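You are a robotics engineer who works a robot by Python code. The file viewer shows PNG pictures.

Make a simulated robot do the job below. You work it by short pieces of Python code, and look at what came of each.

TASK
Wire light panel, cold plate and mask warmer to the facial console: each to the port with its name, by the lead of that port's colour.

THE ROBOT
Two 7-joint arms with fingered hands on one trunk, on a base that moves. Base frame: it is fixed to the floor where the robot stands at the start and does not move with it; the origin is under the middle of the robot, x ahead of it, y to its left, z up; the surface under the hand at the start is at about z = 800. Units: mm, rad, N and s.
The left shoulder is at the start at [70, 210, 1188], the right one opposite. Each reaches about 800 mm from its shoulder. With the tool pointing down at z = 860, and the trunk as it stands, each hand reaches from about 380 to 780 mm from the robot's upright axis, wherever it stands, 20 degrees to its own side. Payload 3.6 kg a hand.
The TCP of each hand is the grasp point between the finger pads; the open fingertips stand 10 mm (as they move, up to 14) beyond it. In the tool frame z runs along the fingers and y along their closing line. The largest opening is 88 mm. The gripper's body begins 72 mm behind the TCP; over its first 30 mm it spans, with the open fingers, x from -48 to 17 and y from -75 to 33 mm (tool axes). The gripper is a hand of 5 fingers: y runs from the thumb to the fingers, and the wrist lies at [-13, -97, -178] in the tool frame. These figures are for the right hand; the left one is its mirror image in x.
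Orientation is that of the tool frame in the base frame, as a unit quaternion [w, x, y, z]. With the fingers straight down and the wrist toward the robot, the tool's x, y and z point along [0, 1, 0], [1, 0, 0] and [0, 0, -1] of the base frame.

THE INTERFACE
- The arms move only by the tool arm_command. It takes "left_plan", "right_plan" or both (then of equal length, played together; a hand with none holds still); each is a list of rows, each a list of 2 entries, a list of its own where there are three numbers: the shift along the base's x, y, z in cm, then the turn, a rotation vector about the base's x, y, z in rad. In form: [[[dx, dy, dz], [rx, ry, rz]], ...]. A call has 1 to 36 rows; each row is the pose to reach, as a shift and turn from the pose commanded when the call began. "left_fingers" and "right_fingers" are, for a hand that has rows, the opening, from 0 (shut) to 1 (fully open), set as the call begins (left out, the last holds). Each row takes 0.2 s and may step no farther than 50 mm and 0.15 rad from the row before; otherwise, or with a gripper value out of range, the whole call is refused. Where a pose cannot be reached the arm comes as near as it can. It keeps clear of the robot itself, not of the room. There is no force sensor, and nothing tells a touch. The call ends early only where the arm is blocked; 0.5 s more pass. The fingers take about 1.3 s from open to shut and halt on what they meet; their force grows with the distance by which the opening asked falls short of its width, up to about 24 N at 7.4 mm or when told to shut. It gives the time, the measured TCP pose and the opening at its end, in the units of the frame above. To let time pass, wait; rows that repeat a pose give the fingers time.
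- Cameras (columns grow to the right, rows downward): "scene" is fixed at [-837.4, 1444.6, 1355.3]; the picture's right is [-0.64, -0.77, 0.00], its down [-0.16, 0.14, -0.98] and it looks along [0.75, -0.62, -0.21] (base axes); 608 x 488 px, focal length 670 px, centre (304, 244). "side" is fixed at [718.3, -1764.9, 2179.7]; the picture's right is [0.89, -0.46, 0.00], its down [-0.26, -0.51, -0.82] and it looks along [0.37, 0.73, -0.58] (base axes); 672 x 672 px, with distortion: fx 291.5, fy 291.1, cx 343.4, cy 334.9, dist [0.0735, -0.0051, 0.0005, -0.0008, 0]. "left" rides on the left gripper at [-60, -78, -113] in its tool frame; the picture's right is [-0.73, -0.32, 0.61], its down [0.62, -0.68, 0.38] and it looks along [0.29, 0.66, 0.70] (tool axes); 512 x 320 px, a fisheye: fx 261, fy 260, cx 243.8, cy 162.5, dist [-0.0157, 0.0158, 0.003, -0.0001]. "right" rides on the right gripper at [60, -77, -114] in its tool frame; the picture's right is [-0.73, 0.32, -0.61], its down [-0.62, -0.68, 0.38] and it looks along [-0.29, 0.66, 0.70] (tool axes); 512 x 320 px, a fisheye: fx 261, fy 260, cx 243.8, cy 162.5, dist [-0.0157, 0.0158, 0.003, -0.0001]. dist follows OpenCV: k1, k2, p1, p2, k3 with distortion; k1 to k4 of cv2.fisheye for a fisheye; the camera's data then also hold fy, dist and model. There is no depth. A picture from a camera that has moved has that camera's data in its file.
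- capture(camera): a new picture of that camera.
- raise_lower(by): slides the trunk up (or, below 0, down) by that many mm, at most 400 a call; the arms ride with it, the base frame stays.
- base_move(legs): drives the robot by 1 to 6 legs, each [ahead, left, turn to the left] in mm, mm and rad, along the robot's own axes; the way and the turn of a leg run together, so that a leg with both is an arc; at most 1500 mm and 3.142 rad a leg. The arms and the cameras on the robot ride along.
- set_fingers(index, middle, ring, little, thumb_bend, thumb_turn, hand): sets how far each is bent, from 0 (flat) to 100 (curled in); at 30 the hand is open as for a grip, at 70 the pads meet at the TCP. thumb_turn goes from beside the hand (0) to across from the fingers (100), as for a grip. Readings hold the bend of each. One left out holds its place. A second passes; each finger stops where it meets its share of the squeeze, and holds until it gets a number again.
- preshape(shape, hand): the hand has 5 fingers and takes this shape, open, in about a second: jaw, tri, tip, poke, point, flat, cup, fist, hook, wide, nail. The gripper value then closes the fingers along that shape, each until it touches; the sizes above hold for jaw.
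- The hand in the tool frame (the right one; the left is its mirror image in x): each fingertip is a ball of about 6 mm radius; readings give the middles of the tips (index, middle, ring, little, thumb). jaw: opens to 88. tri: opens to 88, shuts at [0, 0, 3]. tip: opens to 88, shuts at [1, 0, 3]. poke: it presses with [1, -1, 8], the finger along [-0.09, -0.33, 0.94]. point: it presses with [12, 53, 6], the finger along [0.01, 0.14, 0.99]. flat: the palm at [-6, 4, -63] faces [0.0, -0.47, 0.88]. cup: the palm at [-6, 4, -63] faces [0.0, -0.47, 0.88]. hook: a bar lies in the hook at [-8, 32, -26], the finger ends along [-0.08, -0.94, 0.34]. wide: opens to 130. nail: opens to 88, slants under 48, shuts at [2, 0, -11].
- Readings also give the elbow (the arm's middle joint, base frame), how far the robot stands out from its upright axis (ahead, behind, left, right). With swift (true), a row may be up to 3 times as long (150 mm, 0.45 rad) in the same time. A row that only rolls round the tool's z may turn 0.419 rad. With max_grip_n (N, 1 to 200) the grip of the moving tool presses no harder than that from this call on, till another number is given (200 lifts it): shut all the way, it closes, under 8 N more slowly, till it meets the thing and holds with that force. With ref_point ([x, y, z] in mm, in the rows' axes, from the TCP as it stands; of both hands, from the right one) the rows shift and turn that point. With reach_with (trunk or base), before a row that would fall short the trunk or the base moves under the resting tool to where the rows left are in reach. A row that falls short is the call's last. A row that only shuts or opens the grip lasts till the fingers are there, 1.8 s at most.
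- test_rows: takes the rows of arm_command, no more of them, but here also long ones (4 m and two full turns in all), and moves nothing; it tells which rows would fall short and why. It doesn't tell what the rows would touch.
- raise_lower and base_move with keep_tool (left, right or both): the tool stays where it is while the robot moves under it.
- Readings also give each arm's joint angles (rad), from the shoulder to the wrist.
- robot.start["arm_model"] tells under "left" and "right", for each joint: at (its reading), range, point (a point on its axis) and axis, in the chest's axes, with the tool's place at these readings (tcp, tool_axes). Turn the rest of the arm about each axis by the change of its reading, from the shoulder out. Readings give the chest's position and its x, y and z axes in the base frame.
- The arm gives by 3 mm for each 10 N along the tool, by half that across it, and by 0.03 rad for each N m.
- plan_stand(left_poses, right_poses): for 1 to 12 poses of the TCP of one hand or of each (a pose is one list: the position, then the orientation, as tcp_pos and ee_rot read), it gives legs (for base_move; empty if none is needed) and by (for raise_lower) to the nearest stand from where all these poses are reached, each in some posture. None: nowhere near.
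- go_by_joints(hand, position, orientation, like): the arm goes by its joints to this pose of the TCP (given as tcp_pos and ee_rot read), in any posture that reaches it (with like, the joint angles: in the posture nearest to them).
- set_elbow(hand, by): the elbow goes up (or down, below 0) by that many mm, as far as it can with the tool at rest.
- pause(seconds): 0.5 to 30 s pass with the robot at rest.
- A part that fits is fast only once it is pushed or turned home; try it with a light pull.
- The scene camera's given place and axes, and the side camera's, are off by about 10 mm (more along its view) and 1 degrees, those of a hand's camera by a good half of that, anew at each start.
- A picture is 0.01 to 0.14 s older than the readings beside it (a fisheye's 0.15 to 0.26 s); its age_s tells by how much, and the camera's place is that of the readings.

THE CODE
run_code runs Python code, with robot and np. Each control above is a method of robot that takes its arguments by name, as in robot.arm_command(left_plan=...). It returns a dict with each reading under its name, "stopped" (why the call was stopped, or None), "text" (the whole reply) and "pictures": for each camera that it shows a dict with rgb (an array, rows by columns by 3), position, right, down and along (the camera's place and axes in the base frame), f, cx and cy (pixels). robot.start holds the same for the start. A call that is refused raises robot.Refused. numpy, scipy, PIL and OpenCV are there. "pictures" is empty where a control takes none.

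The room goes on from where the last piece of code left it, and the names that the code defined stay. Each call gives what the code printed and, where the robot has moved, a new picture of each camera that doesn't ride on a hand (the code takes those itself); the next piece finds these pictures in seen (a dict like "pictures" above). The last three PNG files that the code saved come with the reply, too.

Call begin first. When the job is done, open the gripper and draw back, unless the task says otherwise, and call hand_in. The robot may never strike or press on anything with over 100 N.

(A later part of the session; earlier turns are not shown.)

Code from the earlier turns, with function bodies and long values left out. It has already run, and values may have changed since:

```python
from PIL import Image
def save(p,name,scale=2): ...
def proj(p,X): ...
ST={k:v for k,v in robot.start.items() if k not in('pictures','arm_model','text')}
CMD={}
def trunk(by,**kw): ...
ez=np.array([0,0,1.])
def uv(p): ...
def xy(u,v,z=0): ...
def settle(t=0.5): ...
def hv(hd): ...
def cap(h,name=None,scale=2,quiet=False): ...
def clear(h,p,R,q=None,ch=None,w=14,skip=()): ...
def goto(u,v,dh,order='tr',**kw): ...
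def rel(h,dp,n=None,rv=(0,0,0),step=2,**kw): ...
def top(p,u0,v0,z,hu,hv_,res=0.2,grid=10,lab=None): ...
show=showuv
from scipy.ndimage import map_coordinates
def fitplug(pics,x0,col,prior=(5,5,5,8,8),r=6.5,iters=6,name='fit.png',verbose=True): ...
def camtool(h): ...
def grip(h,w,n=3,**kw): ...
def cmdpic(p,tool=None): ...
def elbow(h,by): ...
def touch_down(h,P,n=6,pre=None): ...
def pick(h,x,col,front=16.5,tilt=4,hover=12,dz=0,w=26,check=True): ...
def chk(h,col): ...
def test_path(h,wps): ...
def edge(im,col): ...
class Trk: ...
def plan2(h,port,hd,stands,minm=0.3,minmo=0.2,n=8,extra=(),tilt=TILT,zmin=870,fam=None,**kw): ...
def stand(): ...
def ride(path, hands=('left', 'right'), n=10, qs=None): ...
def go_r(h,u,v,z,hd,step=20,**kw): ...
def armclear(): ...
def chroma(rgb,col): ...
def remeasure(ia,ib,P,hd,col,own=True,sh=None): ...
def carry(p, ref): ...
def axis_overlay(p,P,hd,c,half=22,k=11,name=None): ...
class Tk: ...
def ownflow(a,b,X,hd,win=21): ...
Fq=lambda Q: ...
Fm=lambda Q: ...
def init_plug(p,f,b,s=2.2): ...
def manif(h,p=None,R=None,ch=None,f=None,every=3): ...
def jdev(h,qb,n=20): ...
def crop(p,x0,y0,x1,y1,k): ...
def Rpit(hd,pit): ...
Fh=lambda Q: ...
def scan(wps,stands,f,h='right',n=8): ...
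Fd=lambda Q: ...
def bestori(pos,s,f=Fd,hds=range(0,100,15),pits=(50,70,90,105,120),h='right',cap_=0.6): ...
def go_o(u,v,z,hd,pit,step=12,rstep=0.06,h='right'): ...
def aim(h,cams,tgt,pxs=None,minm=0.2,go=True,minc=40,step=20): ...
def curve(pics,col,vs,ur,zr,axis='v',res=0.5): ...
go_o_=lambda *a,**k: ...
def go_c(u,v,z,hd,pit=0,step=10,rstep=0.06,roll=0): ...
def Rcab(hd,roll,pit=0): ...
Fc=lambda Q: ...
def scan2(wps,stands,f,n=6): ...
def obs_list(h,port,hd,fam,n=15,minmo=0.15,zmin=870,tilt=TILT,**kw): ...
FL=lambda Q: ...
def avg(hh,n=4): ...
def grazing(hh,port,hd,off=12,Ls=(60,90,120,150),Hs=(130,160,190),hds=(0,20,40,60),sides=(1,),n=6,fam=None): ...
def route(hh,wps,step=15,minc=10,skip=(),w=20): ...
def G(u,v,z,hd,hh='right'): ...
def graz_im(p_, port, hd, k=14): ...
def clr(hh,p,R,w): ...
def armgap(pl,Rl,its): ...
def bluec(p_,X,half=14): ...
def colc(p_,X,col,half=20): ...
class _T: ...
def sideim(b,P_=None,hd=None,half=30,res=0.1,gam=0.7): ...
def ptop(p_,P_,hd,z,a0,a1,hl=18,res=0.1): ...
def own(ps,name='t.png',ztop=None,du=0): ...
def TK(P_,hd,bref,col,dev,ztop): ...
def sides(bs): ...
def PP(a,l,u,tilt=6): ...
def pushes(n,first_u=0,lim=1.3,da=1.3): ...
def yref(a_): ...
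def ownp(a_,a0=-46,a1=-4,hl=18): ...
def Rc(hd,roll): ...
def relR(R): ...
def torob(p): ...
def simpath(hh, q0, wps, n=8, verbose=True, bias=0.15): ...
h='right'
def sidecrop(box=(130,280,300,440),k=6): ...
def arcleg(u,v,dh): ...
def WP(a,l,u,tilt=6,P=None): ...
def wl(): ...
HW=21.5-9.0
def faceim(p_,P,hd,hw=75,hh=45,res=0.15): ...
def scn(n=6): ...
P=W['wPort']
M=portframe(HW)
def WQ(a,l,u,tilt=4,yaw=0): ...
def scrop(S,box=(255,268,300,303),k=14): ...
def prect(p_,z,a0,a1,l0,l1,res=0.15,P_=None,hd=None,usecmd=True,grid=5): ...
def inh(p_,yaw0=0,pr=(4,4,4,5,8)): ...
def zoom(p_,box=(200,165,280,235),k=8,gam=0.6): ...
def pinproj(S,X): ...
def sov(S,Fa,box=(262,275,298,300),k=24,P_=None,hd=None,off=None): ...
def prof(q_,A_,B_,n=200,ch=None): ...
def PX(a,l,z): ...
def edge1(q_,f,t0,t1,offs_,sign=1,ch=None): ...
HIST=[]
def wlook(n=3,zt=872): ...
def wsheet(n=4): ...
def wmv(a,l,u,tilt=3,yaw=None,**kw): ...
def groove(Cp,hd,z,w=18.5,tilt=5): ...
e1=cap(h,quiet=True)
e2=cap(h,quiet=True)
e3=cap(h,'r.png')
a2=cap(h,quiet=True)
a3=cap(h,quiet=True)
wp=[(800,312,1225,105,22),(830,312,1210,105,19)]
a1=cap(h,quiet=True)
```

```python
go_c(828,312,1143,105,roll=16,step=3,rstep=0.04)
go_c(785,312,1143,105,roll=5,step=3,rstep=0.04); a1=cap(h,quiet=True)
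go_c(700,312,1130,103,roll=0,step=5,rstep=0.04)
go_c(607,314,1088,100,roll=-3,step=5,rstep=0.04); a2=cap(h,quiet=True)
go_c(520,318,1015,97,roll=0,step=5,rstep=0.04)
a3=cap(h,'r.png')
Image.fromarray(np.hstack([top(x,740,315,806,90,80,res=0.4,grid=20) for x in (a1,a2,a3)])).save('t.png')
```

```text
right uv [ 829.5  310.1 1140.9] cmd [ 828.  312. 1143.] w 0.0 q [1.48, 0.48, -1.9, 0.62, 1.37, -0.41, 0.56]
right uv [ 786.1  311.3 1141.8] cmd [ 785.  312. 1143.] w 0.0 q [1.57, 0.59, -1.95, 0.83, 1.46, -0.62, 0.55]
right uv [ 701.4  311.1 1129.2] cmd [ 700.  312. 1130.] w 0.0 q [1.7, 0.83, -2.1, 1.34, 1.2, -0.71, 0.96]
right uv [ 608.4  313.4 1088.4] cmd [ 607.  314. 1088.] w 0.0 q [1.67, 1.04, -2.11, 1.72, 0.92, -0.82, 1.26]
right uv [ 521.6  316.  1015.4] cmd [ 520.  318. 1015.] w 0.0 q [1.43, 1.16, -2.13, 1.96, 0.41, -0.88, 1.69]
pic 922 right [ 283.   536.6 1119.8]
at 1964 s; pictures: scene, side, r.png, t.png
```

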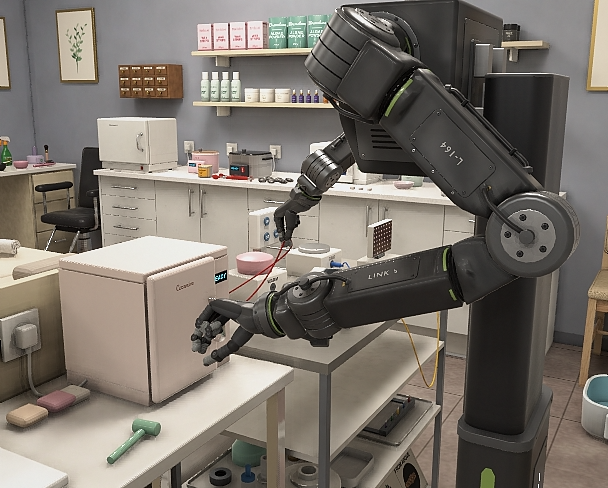

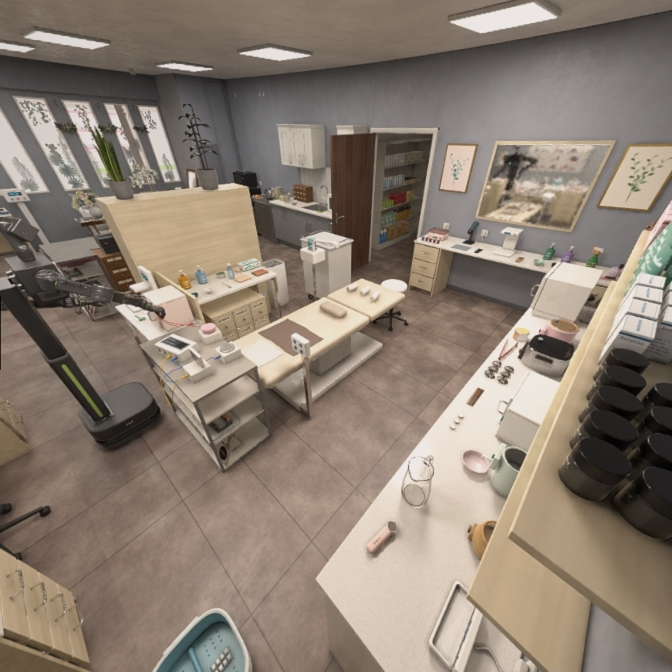

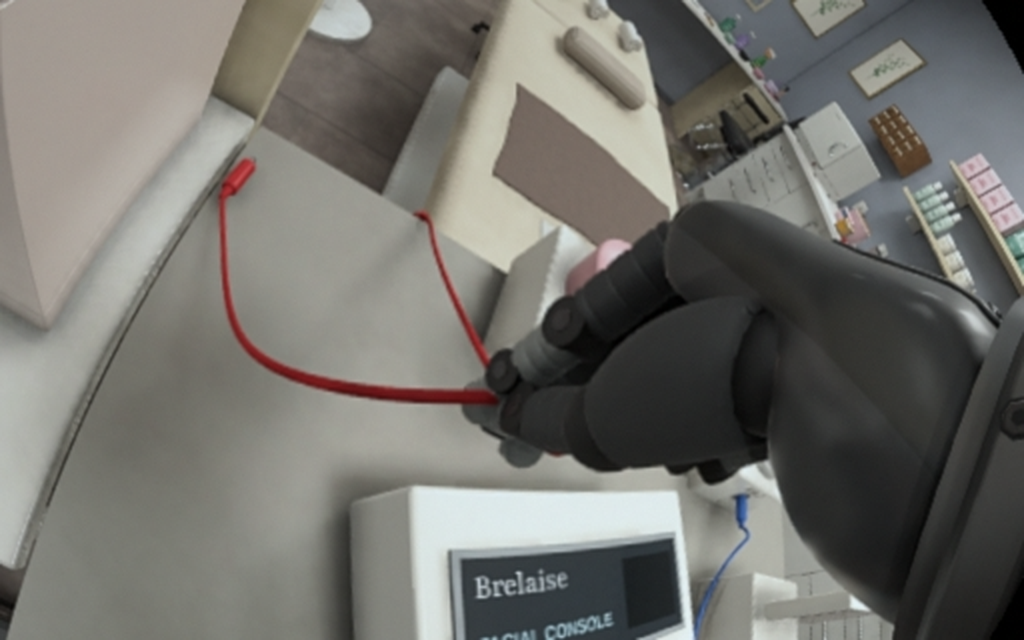

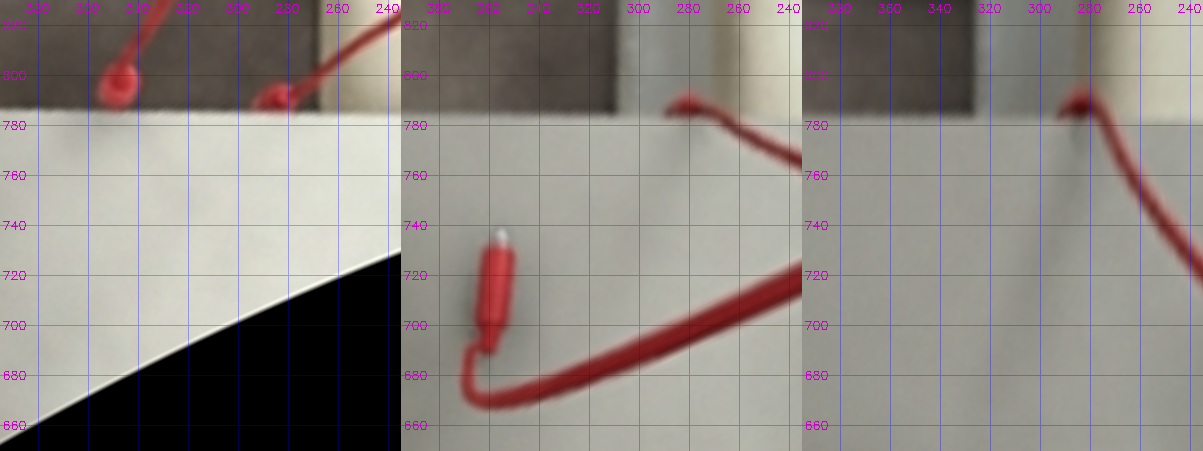

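```python
wp=[(490,305,1012,75,0),(455,305,1000,60,0)]
print(test_path(h,[(xy(*w[:3]),Rcab(w[3],w[4])) for w in wp]))
ims=[]
for w in wp:
    go_c(*w[:4],roll=w[4],step=4,rstep=0.03); a3=cap(h,quiet=True); ims.append(top(a3,690,350,806,130,130,res=0.45,grid=20))
save(a3,'r.png')
Image.fromarray(np.hstack(ims)).save('t.png')
```

```text
every row is in reach
right uv [ 491.4  303.7 1011. ] cmd [ 490.  305. 1012.] w 0.0 q [1.4, 1.15, -2.12, 2.05, 0.43, -1.19, 2.02]
right uv [456.6 304.9 998.1] cmd [ 455.  305. 1000.] w 0.0 q [1.31, 1.12, -2.08, 2.09, 0.47, -1.39, 2.27]
at 1970 s; pictures: scene, side, r.png, t.png
```

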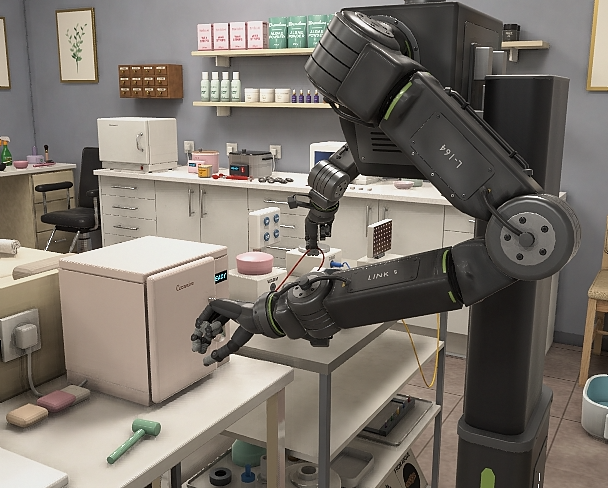

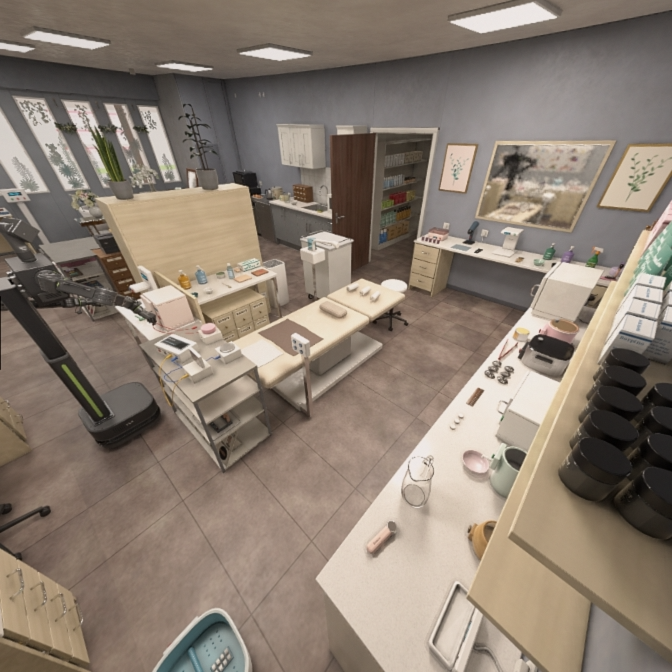

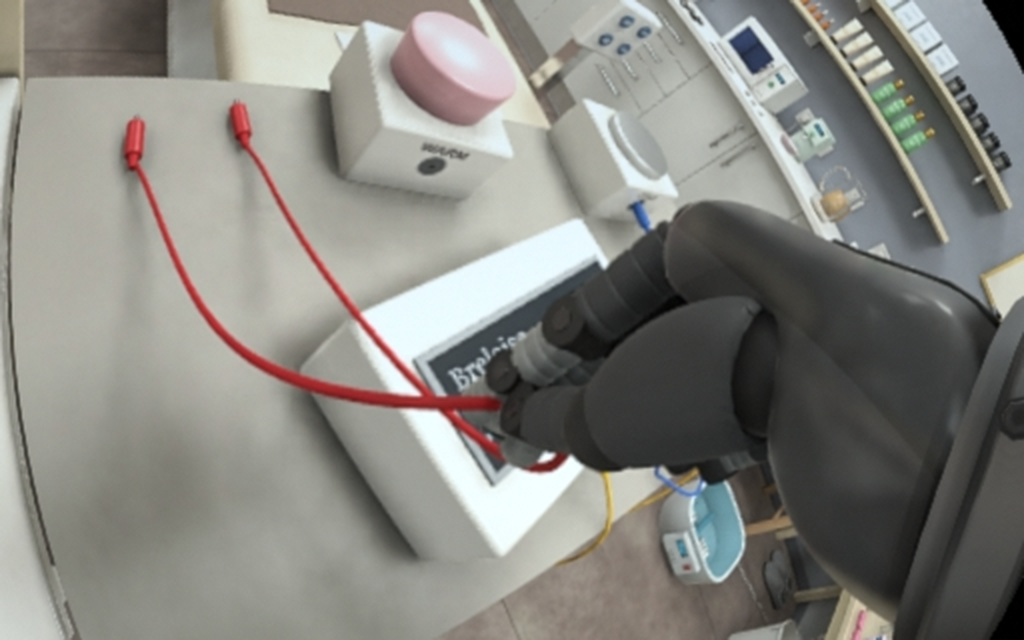

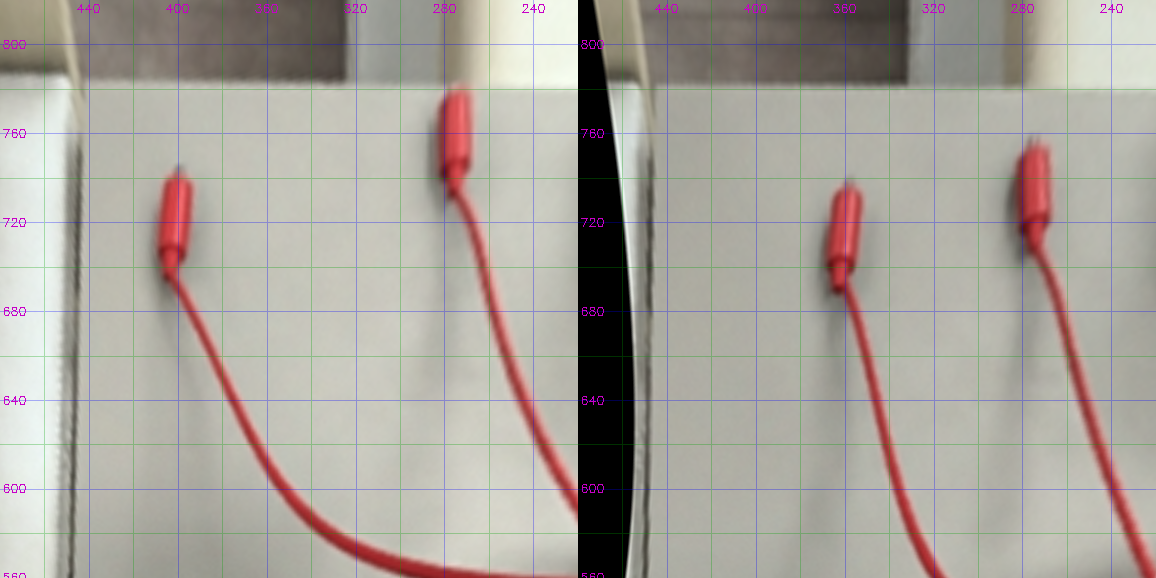

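```python
goto(-45,720,0,keep_tool='right'); show(h)
wp=[(400,315,945,62,0),(355,322,885,63,3),(318,325,830,65,8)]
print(test_path(h,[(xy(*w[:3]),Rcab(w[3],w[4])) for w in wp]), [clear(h,xy(*w[:3]),Rcab(w[3],w[4]),w=0)[0] for w in wp])
ims=[]
for w in wp:
    go_c(*w[:4],roll=w[4],step=4,rstep=0.03); a3=cap(h,quiet=True); ims.append(top(a3,600,330,806,170,90,res=0.45,grid=20))
save(a3,'r.png')
Image.fromarray(np.hstack(ims)).save('t.png')
```

```text
base None [-302.9, 653.3, 0.384]
 at uv [-42.4 718.9] dh 0.5015793330236136
right uv [454.6 305.7 999. ] cmd None w 0.0 q [1.35, 1.11, -2.02, 1.69, 0.62, -1.09, 1.98]
every row is in reach [(75.0, 'console', 8), (57.0, 'console', 20), (22.0, 'table', 0)]
right uv [402.4 312.9 944.5] cmd [400. 315. 945.] w 0.0 q [1.19, 1.12, -2.04, 1.76, 0.41, -1.08, 2.17]
right uv [358.  320.5 885.1] cmd [355. 322. 885.] w 0.0 q [1.01, 1.05, -2.09, 1.71, 0.19, -1.09, 2.4]
right uv [321.3 323.5 830.3] cmd [318. 325. 830.] w 0.0 q [0.79, 0.95, -2.06, 1.58, -0.04, -1.14, 2.58]
at 1986 s; pictures: scene, side, r.png, t.png
```

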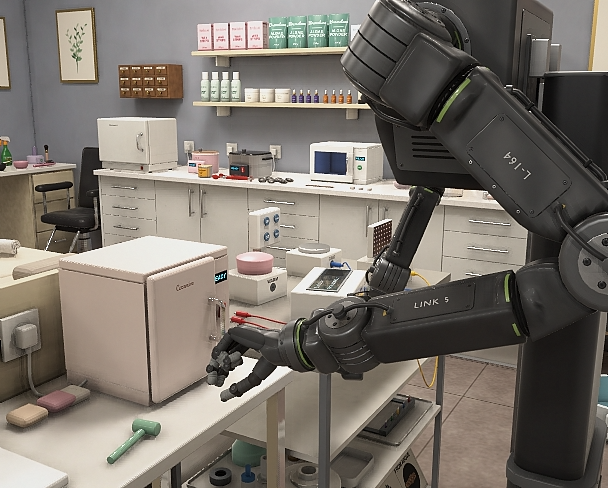

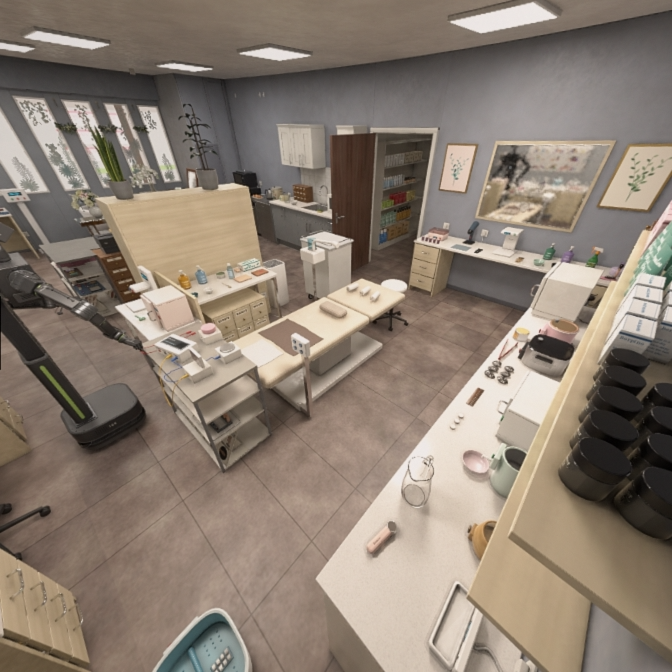

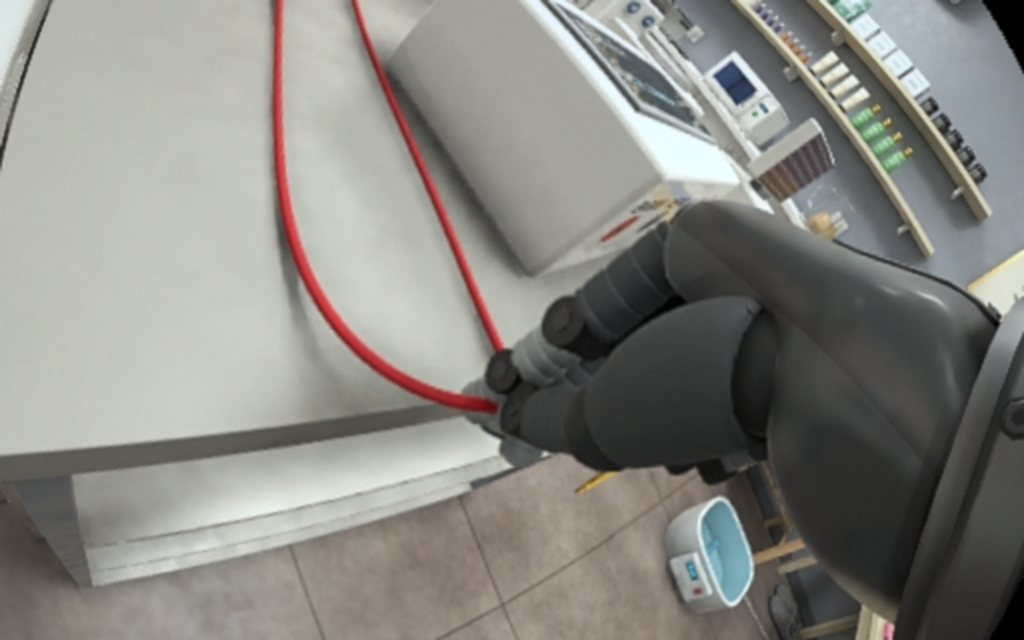

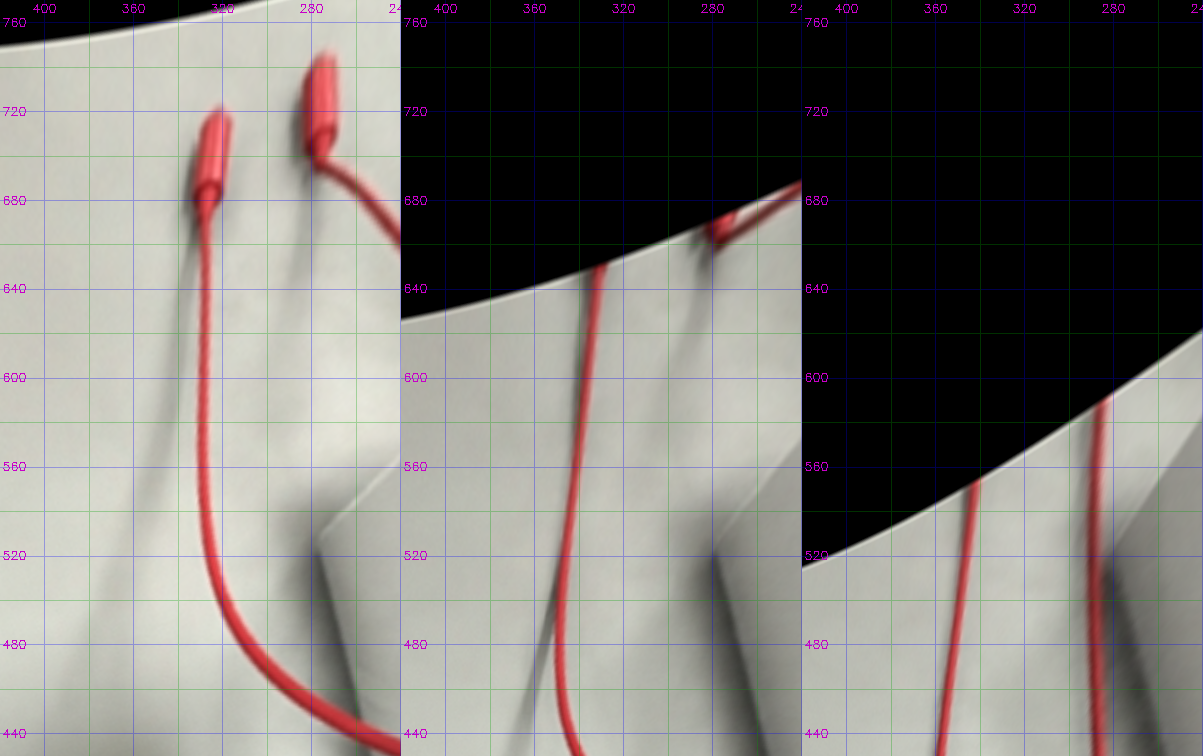

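```python
go_c(318,325,818,65,roll=8,step=3)
grip(h,12,n=4); grip(h,40,n=5)
go_c(320,325,900,70,roll=3,step=6)
a2=cap(h,quiet=True)
grip(h,25,n=3)
route(h,[(xy(420,330,1000),Rcab(85,0)),(xy(520,300,1000),Rcab(85,0))],step=15)
a3=cap(h,'r.png')
Image.fromarray(np.hstack([top(a2,420,330,803,130,110,res=0.4,grid=20),top(a3,620,310,806,130,110,res=0.4,grid=20)])).save('t.png')
```

```text
right uv [319.3 322.8 817.8] cmd [318. 325. 818.] w 0.0 q [0.76, 0.92, -2.05, 1.52, -0.05, -1.12, 2.6]
grip 11.9 [64.0, 65.0, 95.0, 96.0, 65.0, 100.0] [7.6, 11.8, 2.8] [-7.7, 12.3, 3.6] [0.0, -13.6, 2.8]
grip 38.2 [52.0, 52.0, 95.0, 96.0, 53.0, 100.0] [7.2, 25.8, 2.1] [-7.6, 26.8, 2.5] [0.5, -26.0, 3.0]
right uv [321.4 323.5 900.3] cmd [320. 325. 900.] w 38.6 q [0.92, 1.19, -2.02, 1.87, 0.02, -1.1, 2.34]
grip 23.0 [58.0, 58.0, 95.0, 96.0, 60.0, 100.0] [7.3, 19.4, 3.8] [-7.3, 19.6, 4.1] [-0.7, -19.4, 3.0]
route (78.0, 'console', 8, array([345., 326., 925.])) other 480 every row is in reach
right uv [ 521.8  296.6 1000. ] cmd [ 520.  300. 1000.] w 23.3 q [1.34, 1.04, -1.98, 1.43, 0.7, -0.7, 1.48]
pic 929 right [ 303.5  535.9 1106. ]
at 2000 s; pictures: scene, side, r.png, t.png
```

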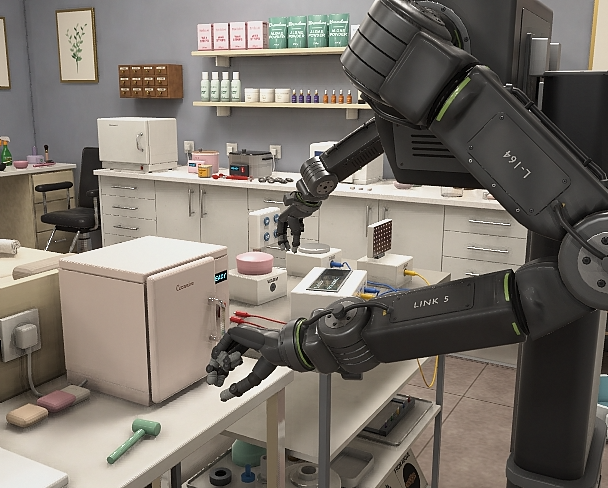

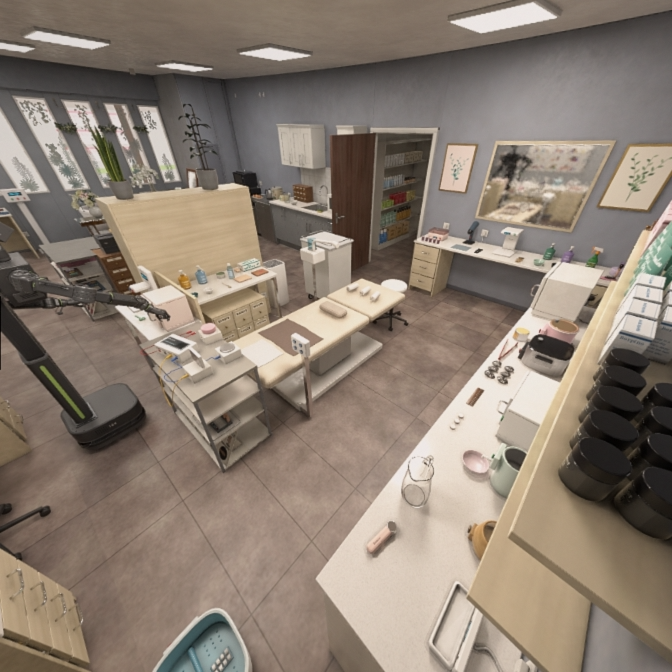

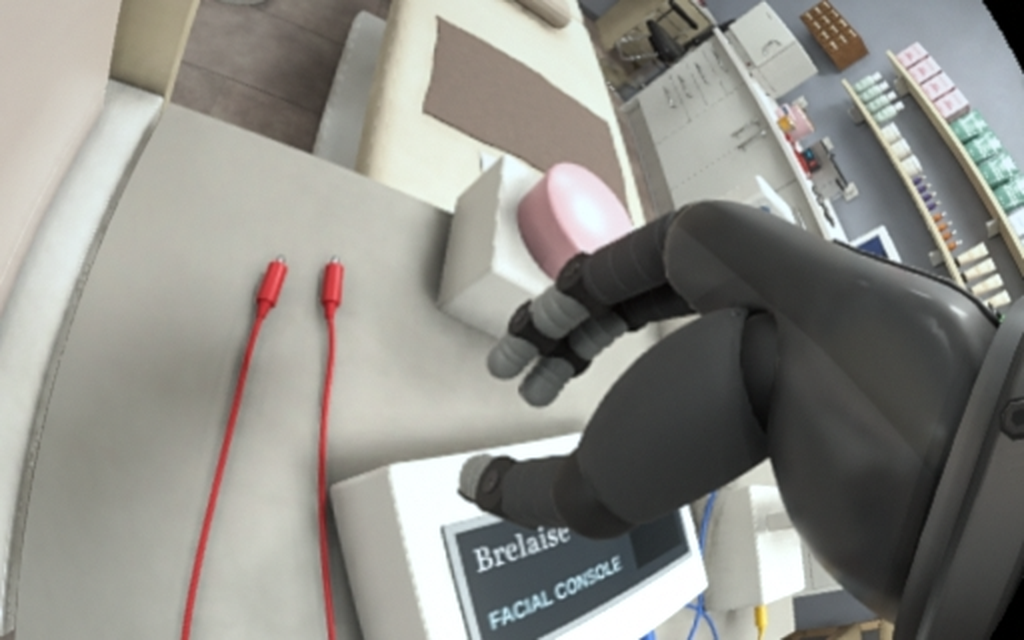

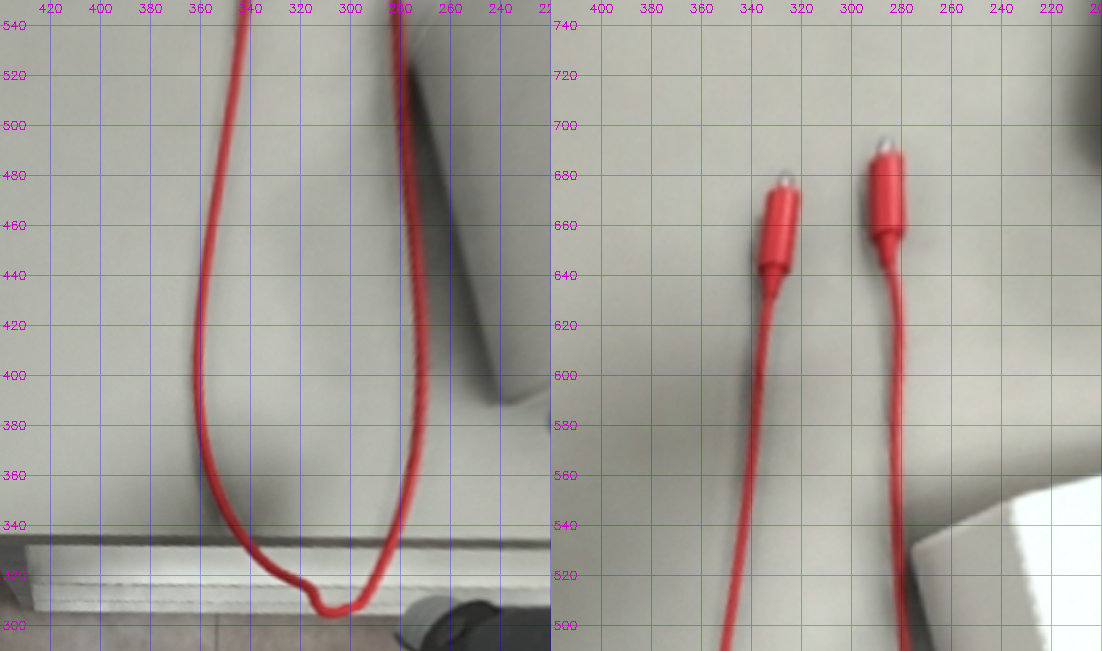

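```python
goto(62,632,4,keep_tool='right')
go_c(600,280,970,70,step=15)
trunk(-120,keep_tool='right'); show(h)
route(h,[G(610,230,935,35)],step=15)
elbow(h,30)
YW=0
grip(h,12,n=3)
route(h,[WQ(-88,46,64,tilt=3)],step=10,w=12)
settle(); m1=avg(h,6); m1['cmd']=CMD[h]; save(m1,'r.png')
print(M@(cmdpic(m1,m1['cmd'])['position']-P))
Image.fromarray(np.vstack([prect(m1,872,-25,25,-75,75),faceim(cmdpic(m1,m1['cmd']),P,HW)])).save('t.png')
```

```text
base None [-172.3, 613.1, 0.442]
 at uv [ 64.4 633.6] dh 3.8247345447823875
right uv [602.2 282.2 969. ] cmd [600. 280. 970.] w 23.3 q [1.18, 1.0, -1.87, 1.59, 0.54, -1.05, 1.92]
trunk None [-171.8, 609.9, 1282.6]
right uv [602.1 281.8 969.1] cmd None w 23.3 q [1.42, 1.17, -1.83, 1.85, 0.71, -1.26, 1.74]
route (64.0, 'console', 8, array([610., 230., 935.])) other 554 every row is in reach
right uv [609.9 230.9 936.9] cmd [610. 230. 935.] w 23.3 q [1.48, 1.02, -2.01, 1.6, 0.84, -1.38, 2.27]
None {}
right uv [609.8 230.8 936.8] cmd [610. 230. 935.] w 23.3 q [1.65, 0.96, -2.27, 1.6, 0.93, -1.29, 2.35]
 elbow [ 356.4  201.  1276.7]
grip 13.1 [65.0, 64.0, 95.0, 96.0, 64.0, 100.0] [7.3, 11.0, 2.7] [-7.3, 11.6, 3.3] [0.4, -11.6, 2.2]
route (17.0, 'console', 8, array([587., 195., 904.])) other 573 every row is in reach
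right uv [586.8 193.3 902.7] cmd [587.3 194.7 904. ] w 13.4 q [1.53, 0.91, -2.22, 1.39, 1.12, -1.36, 2.52]
[-33.3 129.7 170.2]
at 2015 s; pictures: scene, side, r.png, t.png
```

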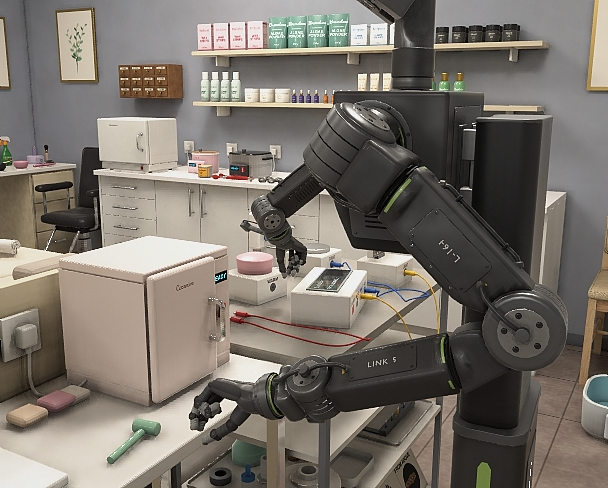

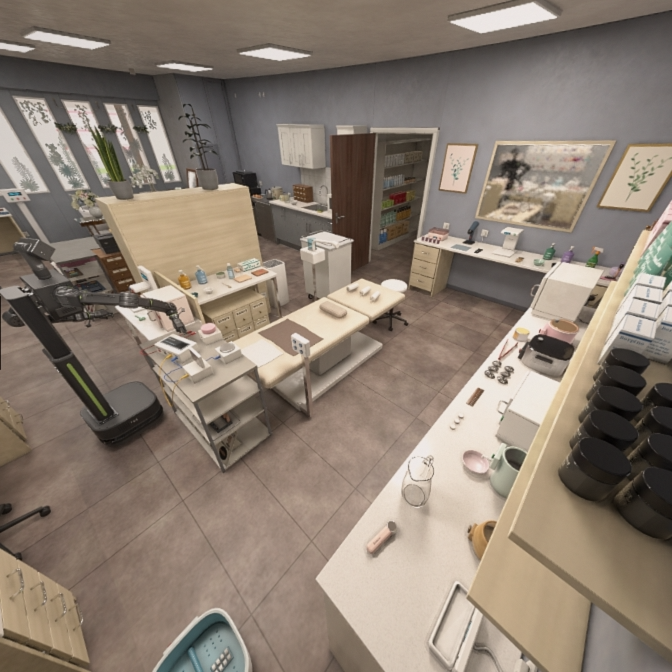

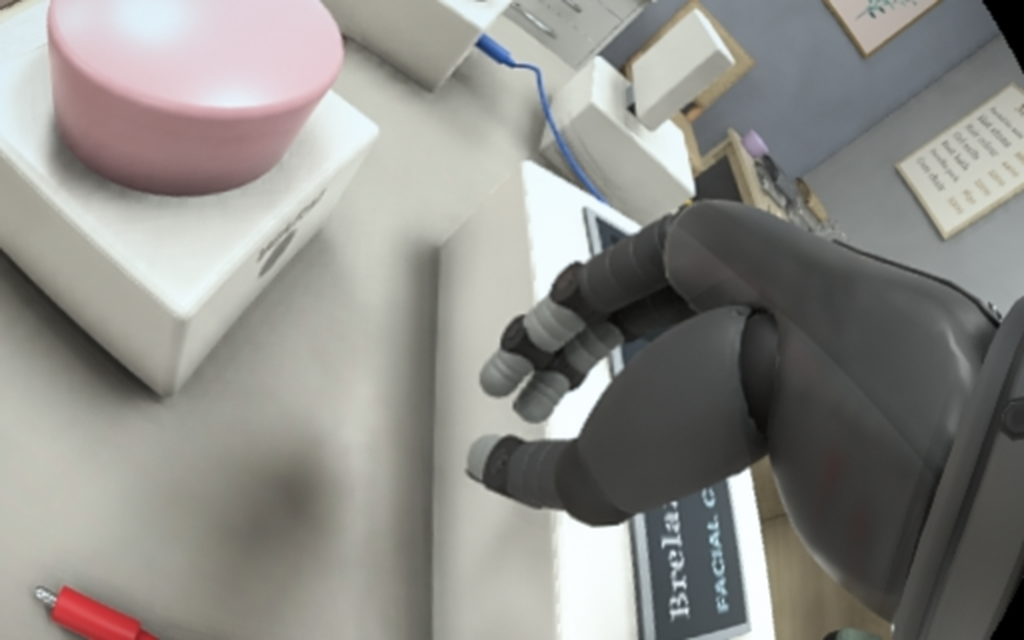

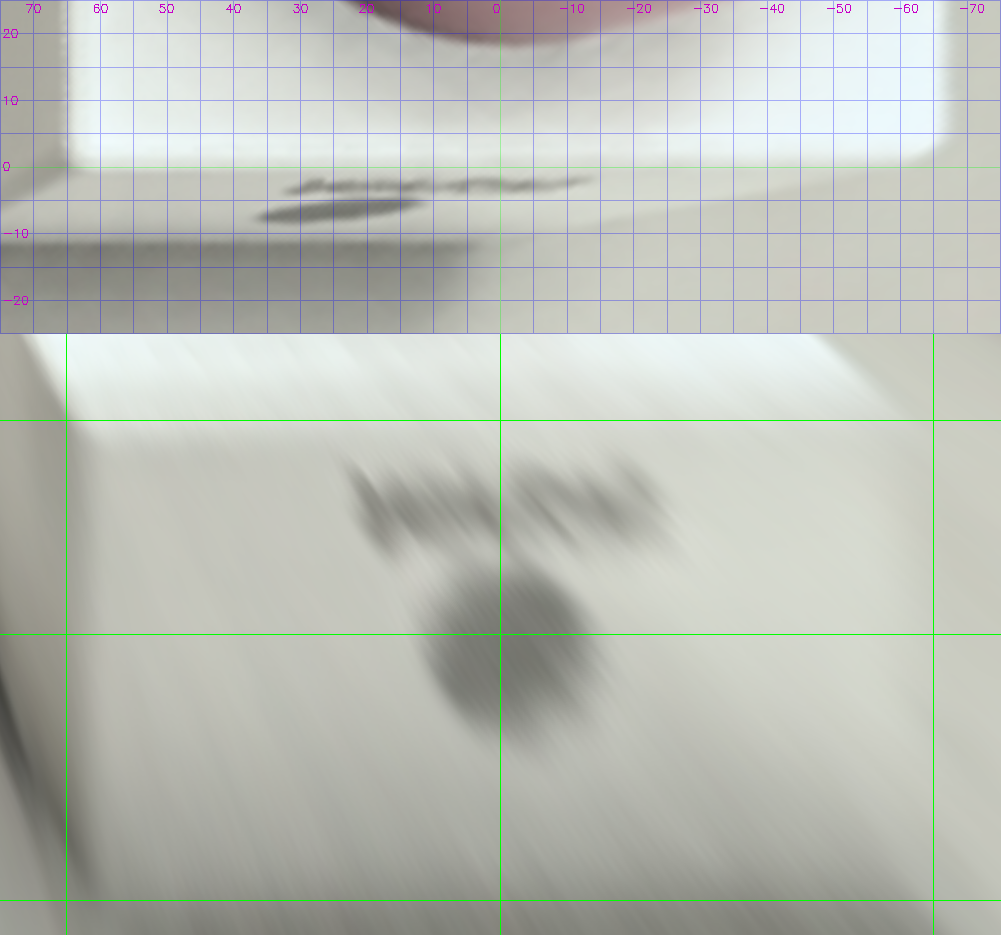

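```python
def LR(p_,zt=872):
    q_=cmdpic(p_,p_['cmd'])
    fa=edge1(q_,lambda t,o:PX(t,o,zt),-8,12,(44,48,52,56))
    le=edge1(q_,lambda t,o:PX(o,t,zt),58,70,(6,9,12,15),-1)
    re=edge1(q_,lambda t,o:PX(o,t,zt),-78,-60,(7,8.5,10))
    return fa,le,re,M@(q_['position']-P)
print(LR(m1))
q_=cmdpic(m1,m1['cmd'])
aa,ll=np.meshgrid(np.arange(-9.6,-4.4,0.1),np.arange(6,42,0.1)); X=P+(M.T@np.stack([aa.ravel(),ll.ravel(),np.full(aa.size,32.)])).T
px=proj(q_,X); gv=map_coordinates(m1['rgb'].astype(np.float32).mean(2),[px[:,1],px[:,0]],order=3)
bg=np.percentile(gv,80); w_=np.clip(bg-gv-12,0,35); print('ring l',(w_*ll.ravel()).sum()/w_.sum(),'a',(w_*aa.ravel()).sum()/w_.sum())
for p_ in HIST[:5]:
    fa,le,re,c=LR(p_); q_=cmdpic(p_,p_['cmd']); ch=chroma(p_['rgb'],'red'); cc=M@(p_['cmd'][0]-P)
    a0=cc[0]+15
    l1=edge1(q_,lambda t,o:PX(o,t,840),0,12,(a0,a0-1),-1,ch); l2=edge1(q_,lambda t,o:PX(o,t,840),-16,-6,(a0-1,a0-2),1,ch)
    lc=(l1+l2)/2; lx=c[1]+(lc-c[1])*(c[2]-32)/c[2]
    print(np.round([fa,le,re],1),c.round(1),'plug l %.1f'%lc,'rho %.3f'%((le-lx)/(le-re)))
```

```text
(np.float64(-0.4623115577889445), np.float64(64.45226130653266), np.float64(-66.87437185929649), array([-33.3, 129.7, 170.2]))
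ring l 24.587117385494825 a -6.644888044168028
[ -0.1  63.2 -70.6] [ 12.1  90.8 109.4] plug l -1.2 rho 0.280
[  0.   63.1 -70.5] [ 13.6  89.8 110.4] plug l -3.1 rho 0.294
[  0.   63.4 -71.1] [ 15.1  89.8 110.4] plug l -3.2 rho 0.295
[  0.2  63.3 -70. ] [ 16.5  90.  110.4] plug l -3.2 rho 0.296
[  1.2  63.  -70.5] [ 17.9  90.  110.4] plug l -3.3 rho 0.294
at 2015 s; pictures: none, as the robot has not moved
```

```python
grip(h,25,n=3)
route(h,[G(620,240,915,22),G(671,286,890,21.5),G(671,286,845,21.5)],step=12)
settle(); a=cap(h,quiet=True)
x0=np.array(list(xy(688,287,806.5))+[21.5,0])
xA=fitplug([a],x0,'red',prior=(8,8,.01,10,.01))
xA=pick(h,xA,'red',front=17,w=25)
show(h); print(ST['right_fingertips'])
```

```text
grip 26.5 [59.0, 59.0, 95.0, 96.0, 57.0, 100.0] [6.6, 17.5, 2.9] [-7.6, 17.8, 2.4] [0.4, -18.5, 2.3]
route (21.0, 'console', 8, array([591., 200., 905.])) other 539 every row is in reach
right uv [670.1 285.6 844. ] cmd [671. 286. 845.] w 26.5 q [1.32, 0.51, -2.14, 0.91, 1.17, -1.25, 2.37]
plug F uv [689.9 289.3 806.5] yaw 23.3 pitch -0.0 r 6.70 n [19] rms 0.06
plug F uv [689.5 288.8 806.5] yaw 23.3 pitch -0.0 r 6.68 n [19] rms 0.13
[(45.0, 'warm', 4), (61.0, 'cabinet', 34), (69.0, 'pot', 4)]
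plug F uv [683.1 288.2 806.5] yaw 22.0 pitch 0.0 r 6.84 n [27] rms 0.05
off [ 0.7 -0.2  2.1]
 cmd z 813.1 read 811.6 moved 0.75 (0.08, -1.28)
 cmd z 812.1 read 811.6 moved 0.01 (0.03, 0.02)
plug F uv [681.1 288.4 806.5] yaw 23.6 pitch 0.0 r 6.83 n [31] rms 0.19
F in tool [16.2 -1.2  6.8] [664.4 287.3 812.2]
right uv [665.8 288.5 811.6] cmd [666.8 287.9 812.1] w 26.5 q [1.24, 0.44, -2.17, 0.79, 1.18, -1.18, 2.37]
[[6.6, 17.5, 2.9], [-7.6, 17.8, 2.4], [-20.6, -5.9, -46.5], [-31.0, -6.9, -52.0], [0.4, -18.5, 2.3]]
at 2027 s; pictures: scene, side, right.png, fit.png
```

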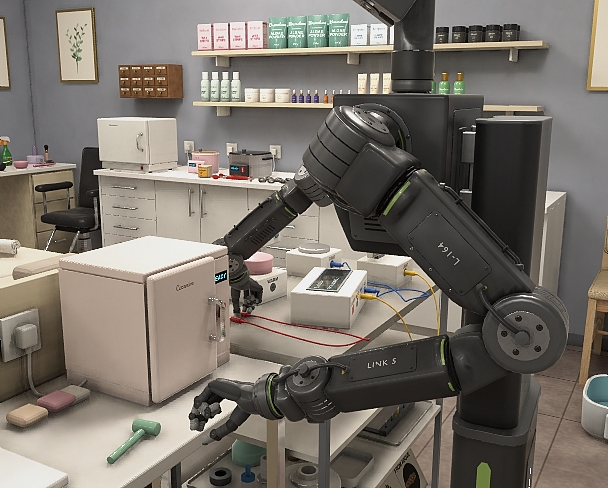

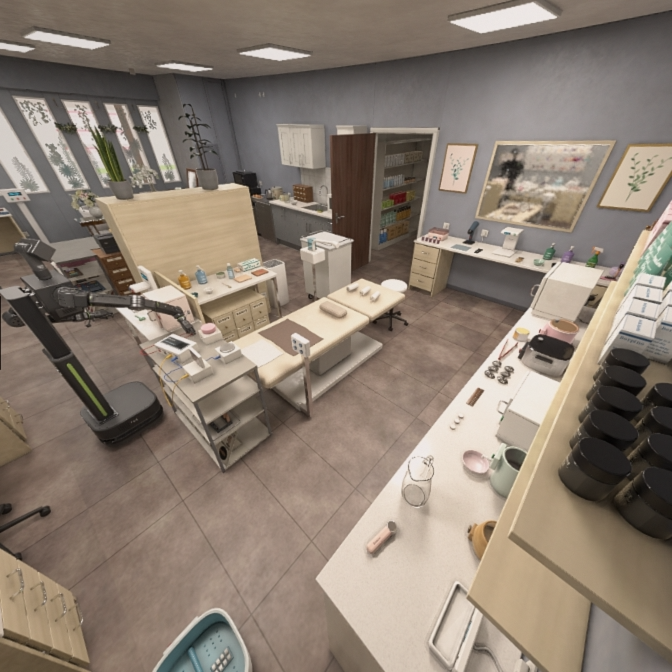

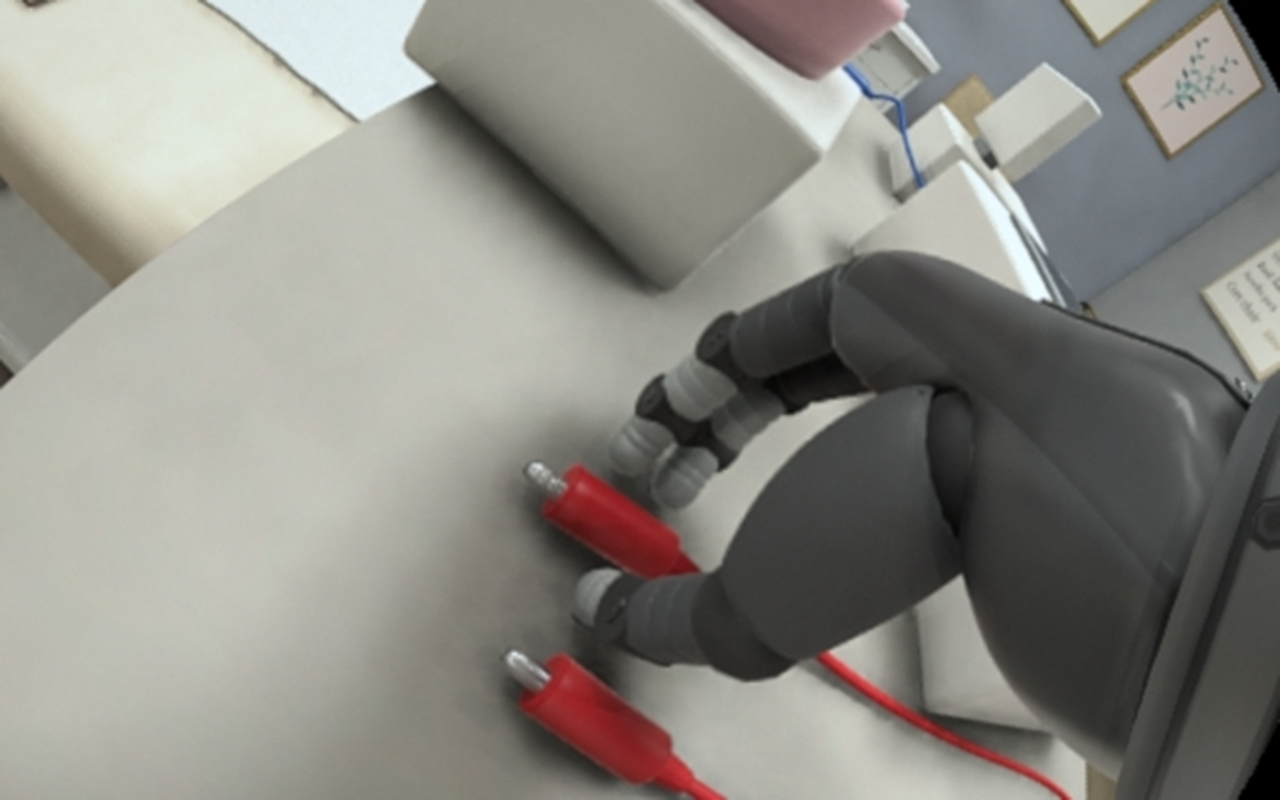

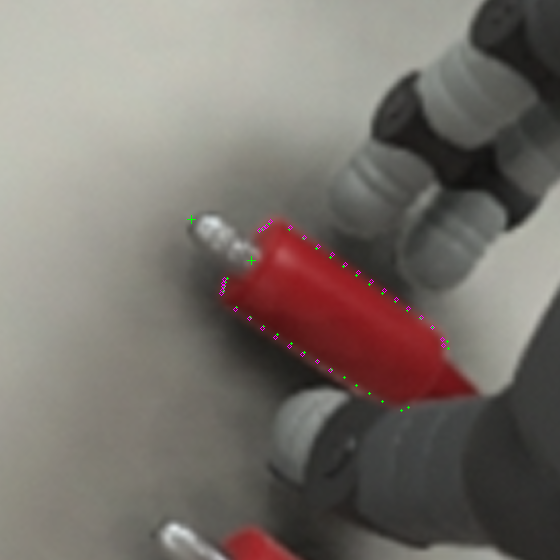

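```python
for i in range(3):
    touch_down(h,xA[:3]+hv(xA[3])*3,n=1)
p=cap(h,quiet=True); xA=fitplug([p],xA,'red',prior=(8,8,.01,10,.01)); t=p['position']-CMD[h][1]@camtool(h)[0]; print('F in tool',CMD[h][1].T@(xA[:3]-t),uv(t))
```

```text
cmd z 811.1 read 809.9 moved 1.28 (1.92, 0.15)
 cmd z 810.1 read 811.9 moved 0.79 (0.2, -1.28)
 cmd z 809.1 read 811.5 moved 0.57 (1.0, 0.26)
plug F uv [683.2 289.4 806.5] yaw 23.4 pitch 0.0 r 6.84 n [32] rms 0.17
F in tool [15.5 -1.   4.7] [667.3 288.4 810.2]
at 2030 s; pictures: scene, side, fit.png
```

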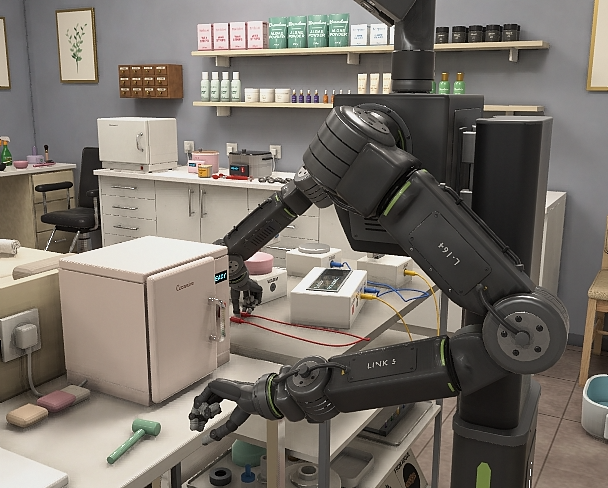

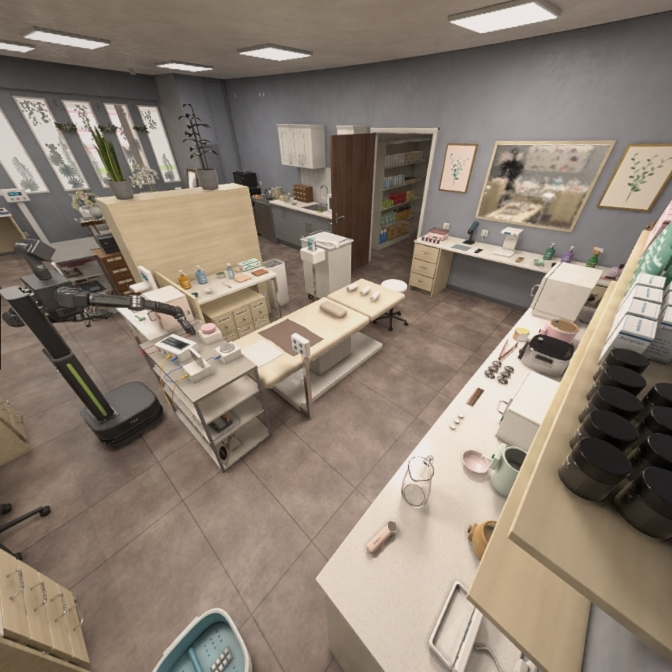

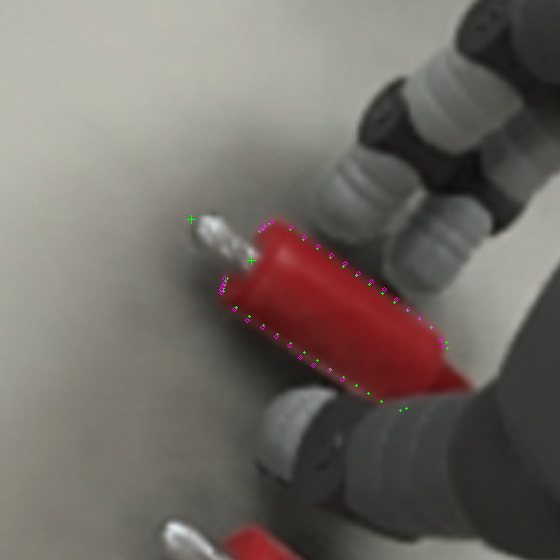

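```python
rel(h,-1.0*hv(23)+0.0*ez,n=2)
grip(h,0,n=8,max_grip_n=8)
g0=chk(h,'red')
rel(h,5*ez,n=4)
g1=chk(h,'red')
show(h); print(ST['right_bend'])
Image.fromarray(np.hstack([zoom(x,gam=0.8) for x in (g0,g1)])).save('r.png')
```

```text
grip 7.8 [66.0, 66.0, 100.0, 100.0, 67.0, 100.0] [7.9, 10.6, 3.2] [-7.0, 10.1, 3.2] [0.2, -11.8, 3.4]
in hand: F [17.3 -1.8  3.2] on y=-0.7: [16.7 -0.7  4.8] dir [0.998, -0.006, 0.062]
   width 7.8
in hand: F [17.1 -1.7  3.3] on y=-0.7: [16.5 -0.7  4.7] dir [0.999, -0.021, 0.038]
   width 7.7
right uv [666.3 287.3 813.9] cmd [665.8 287.8 814.1] w 7.7 q [1.24, 0.45, -2.17, 0.8, 1.18, -1.18, 2.37]
[66.0, 66.0, 100.0, 100.0, 67.0, 100.0]
at 2036 s; pictures: scene, side, fit.png, r.png
```

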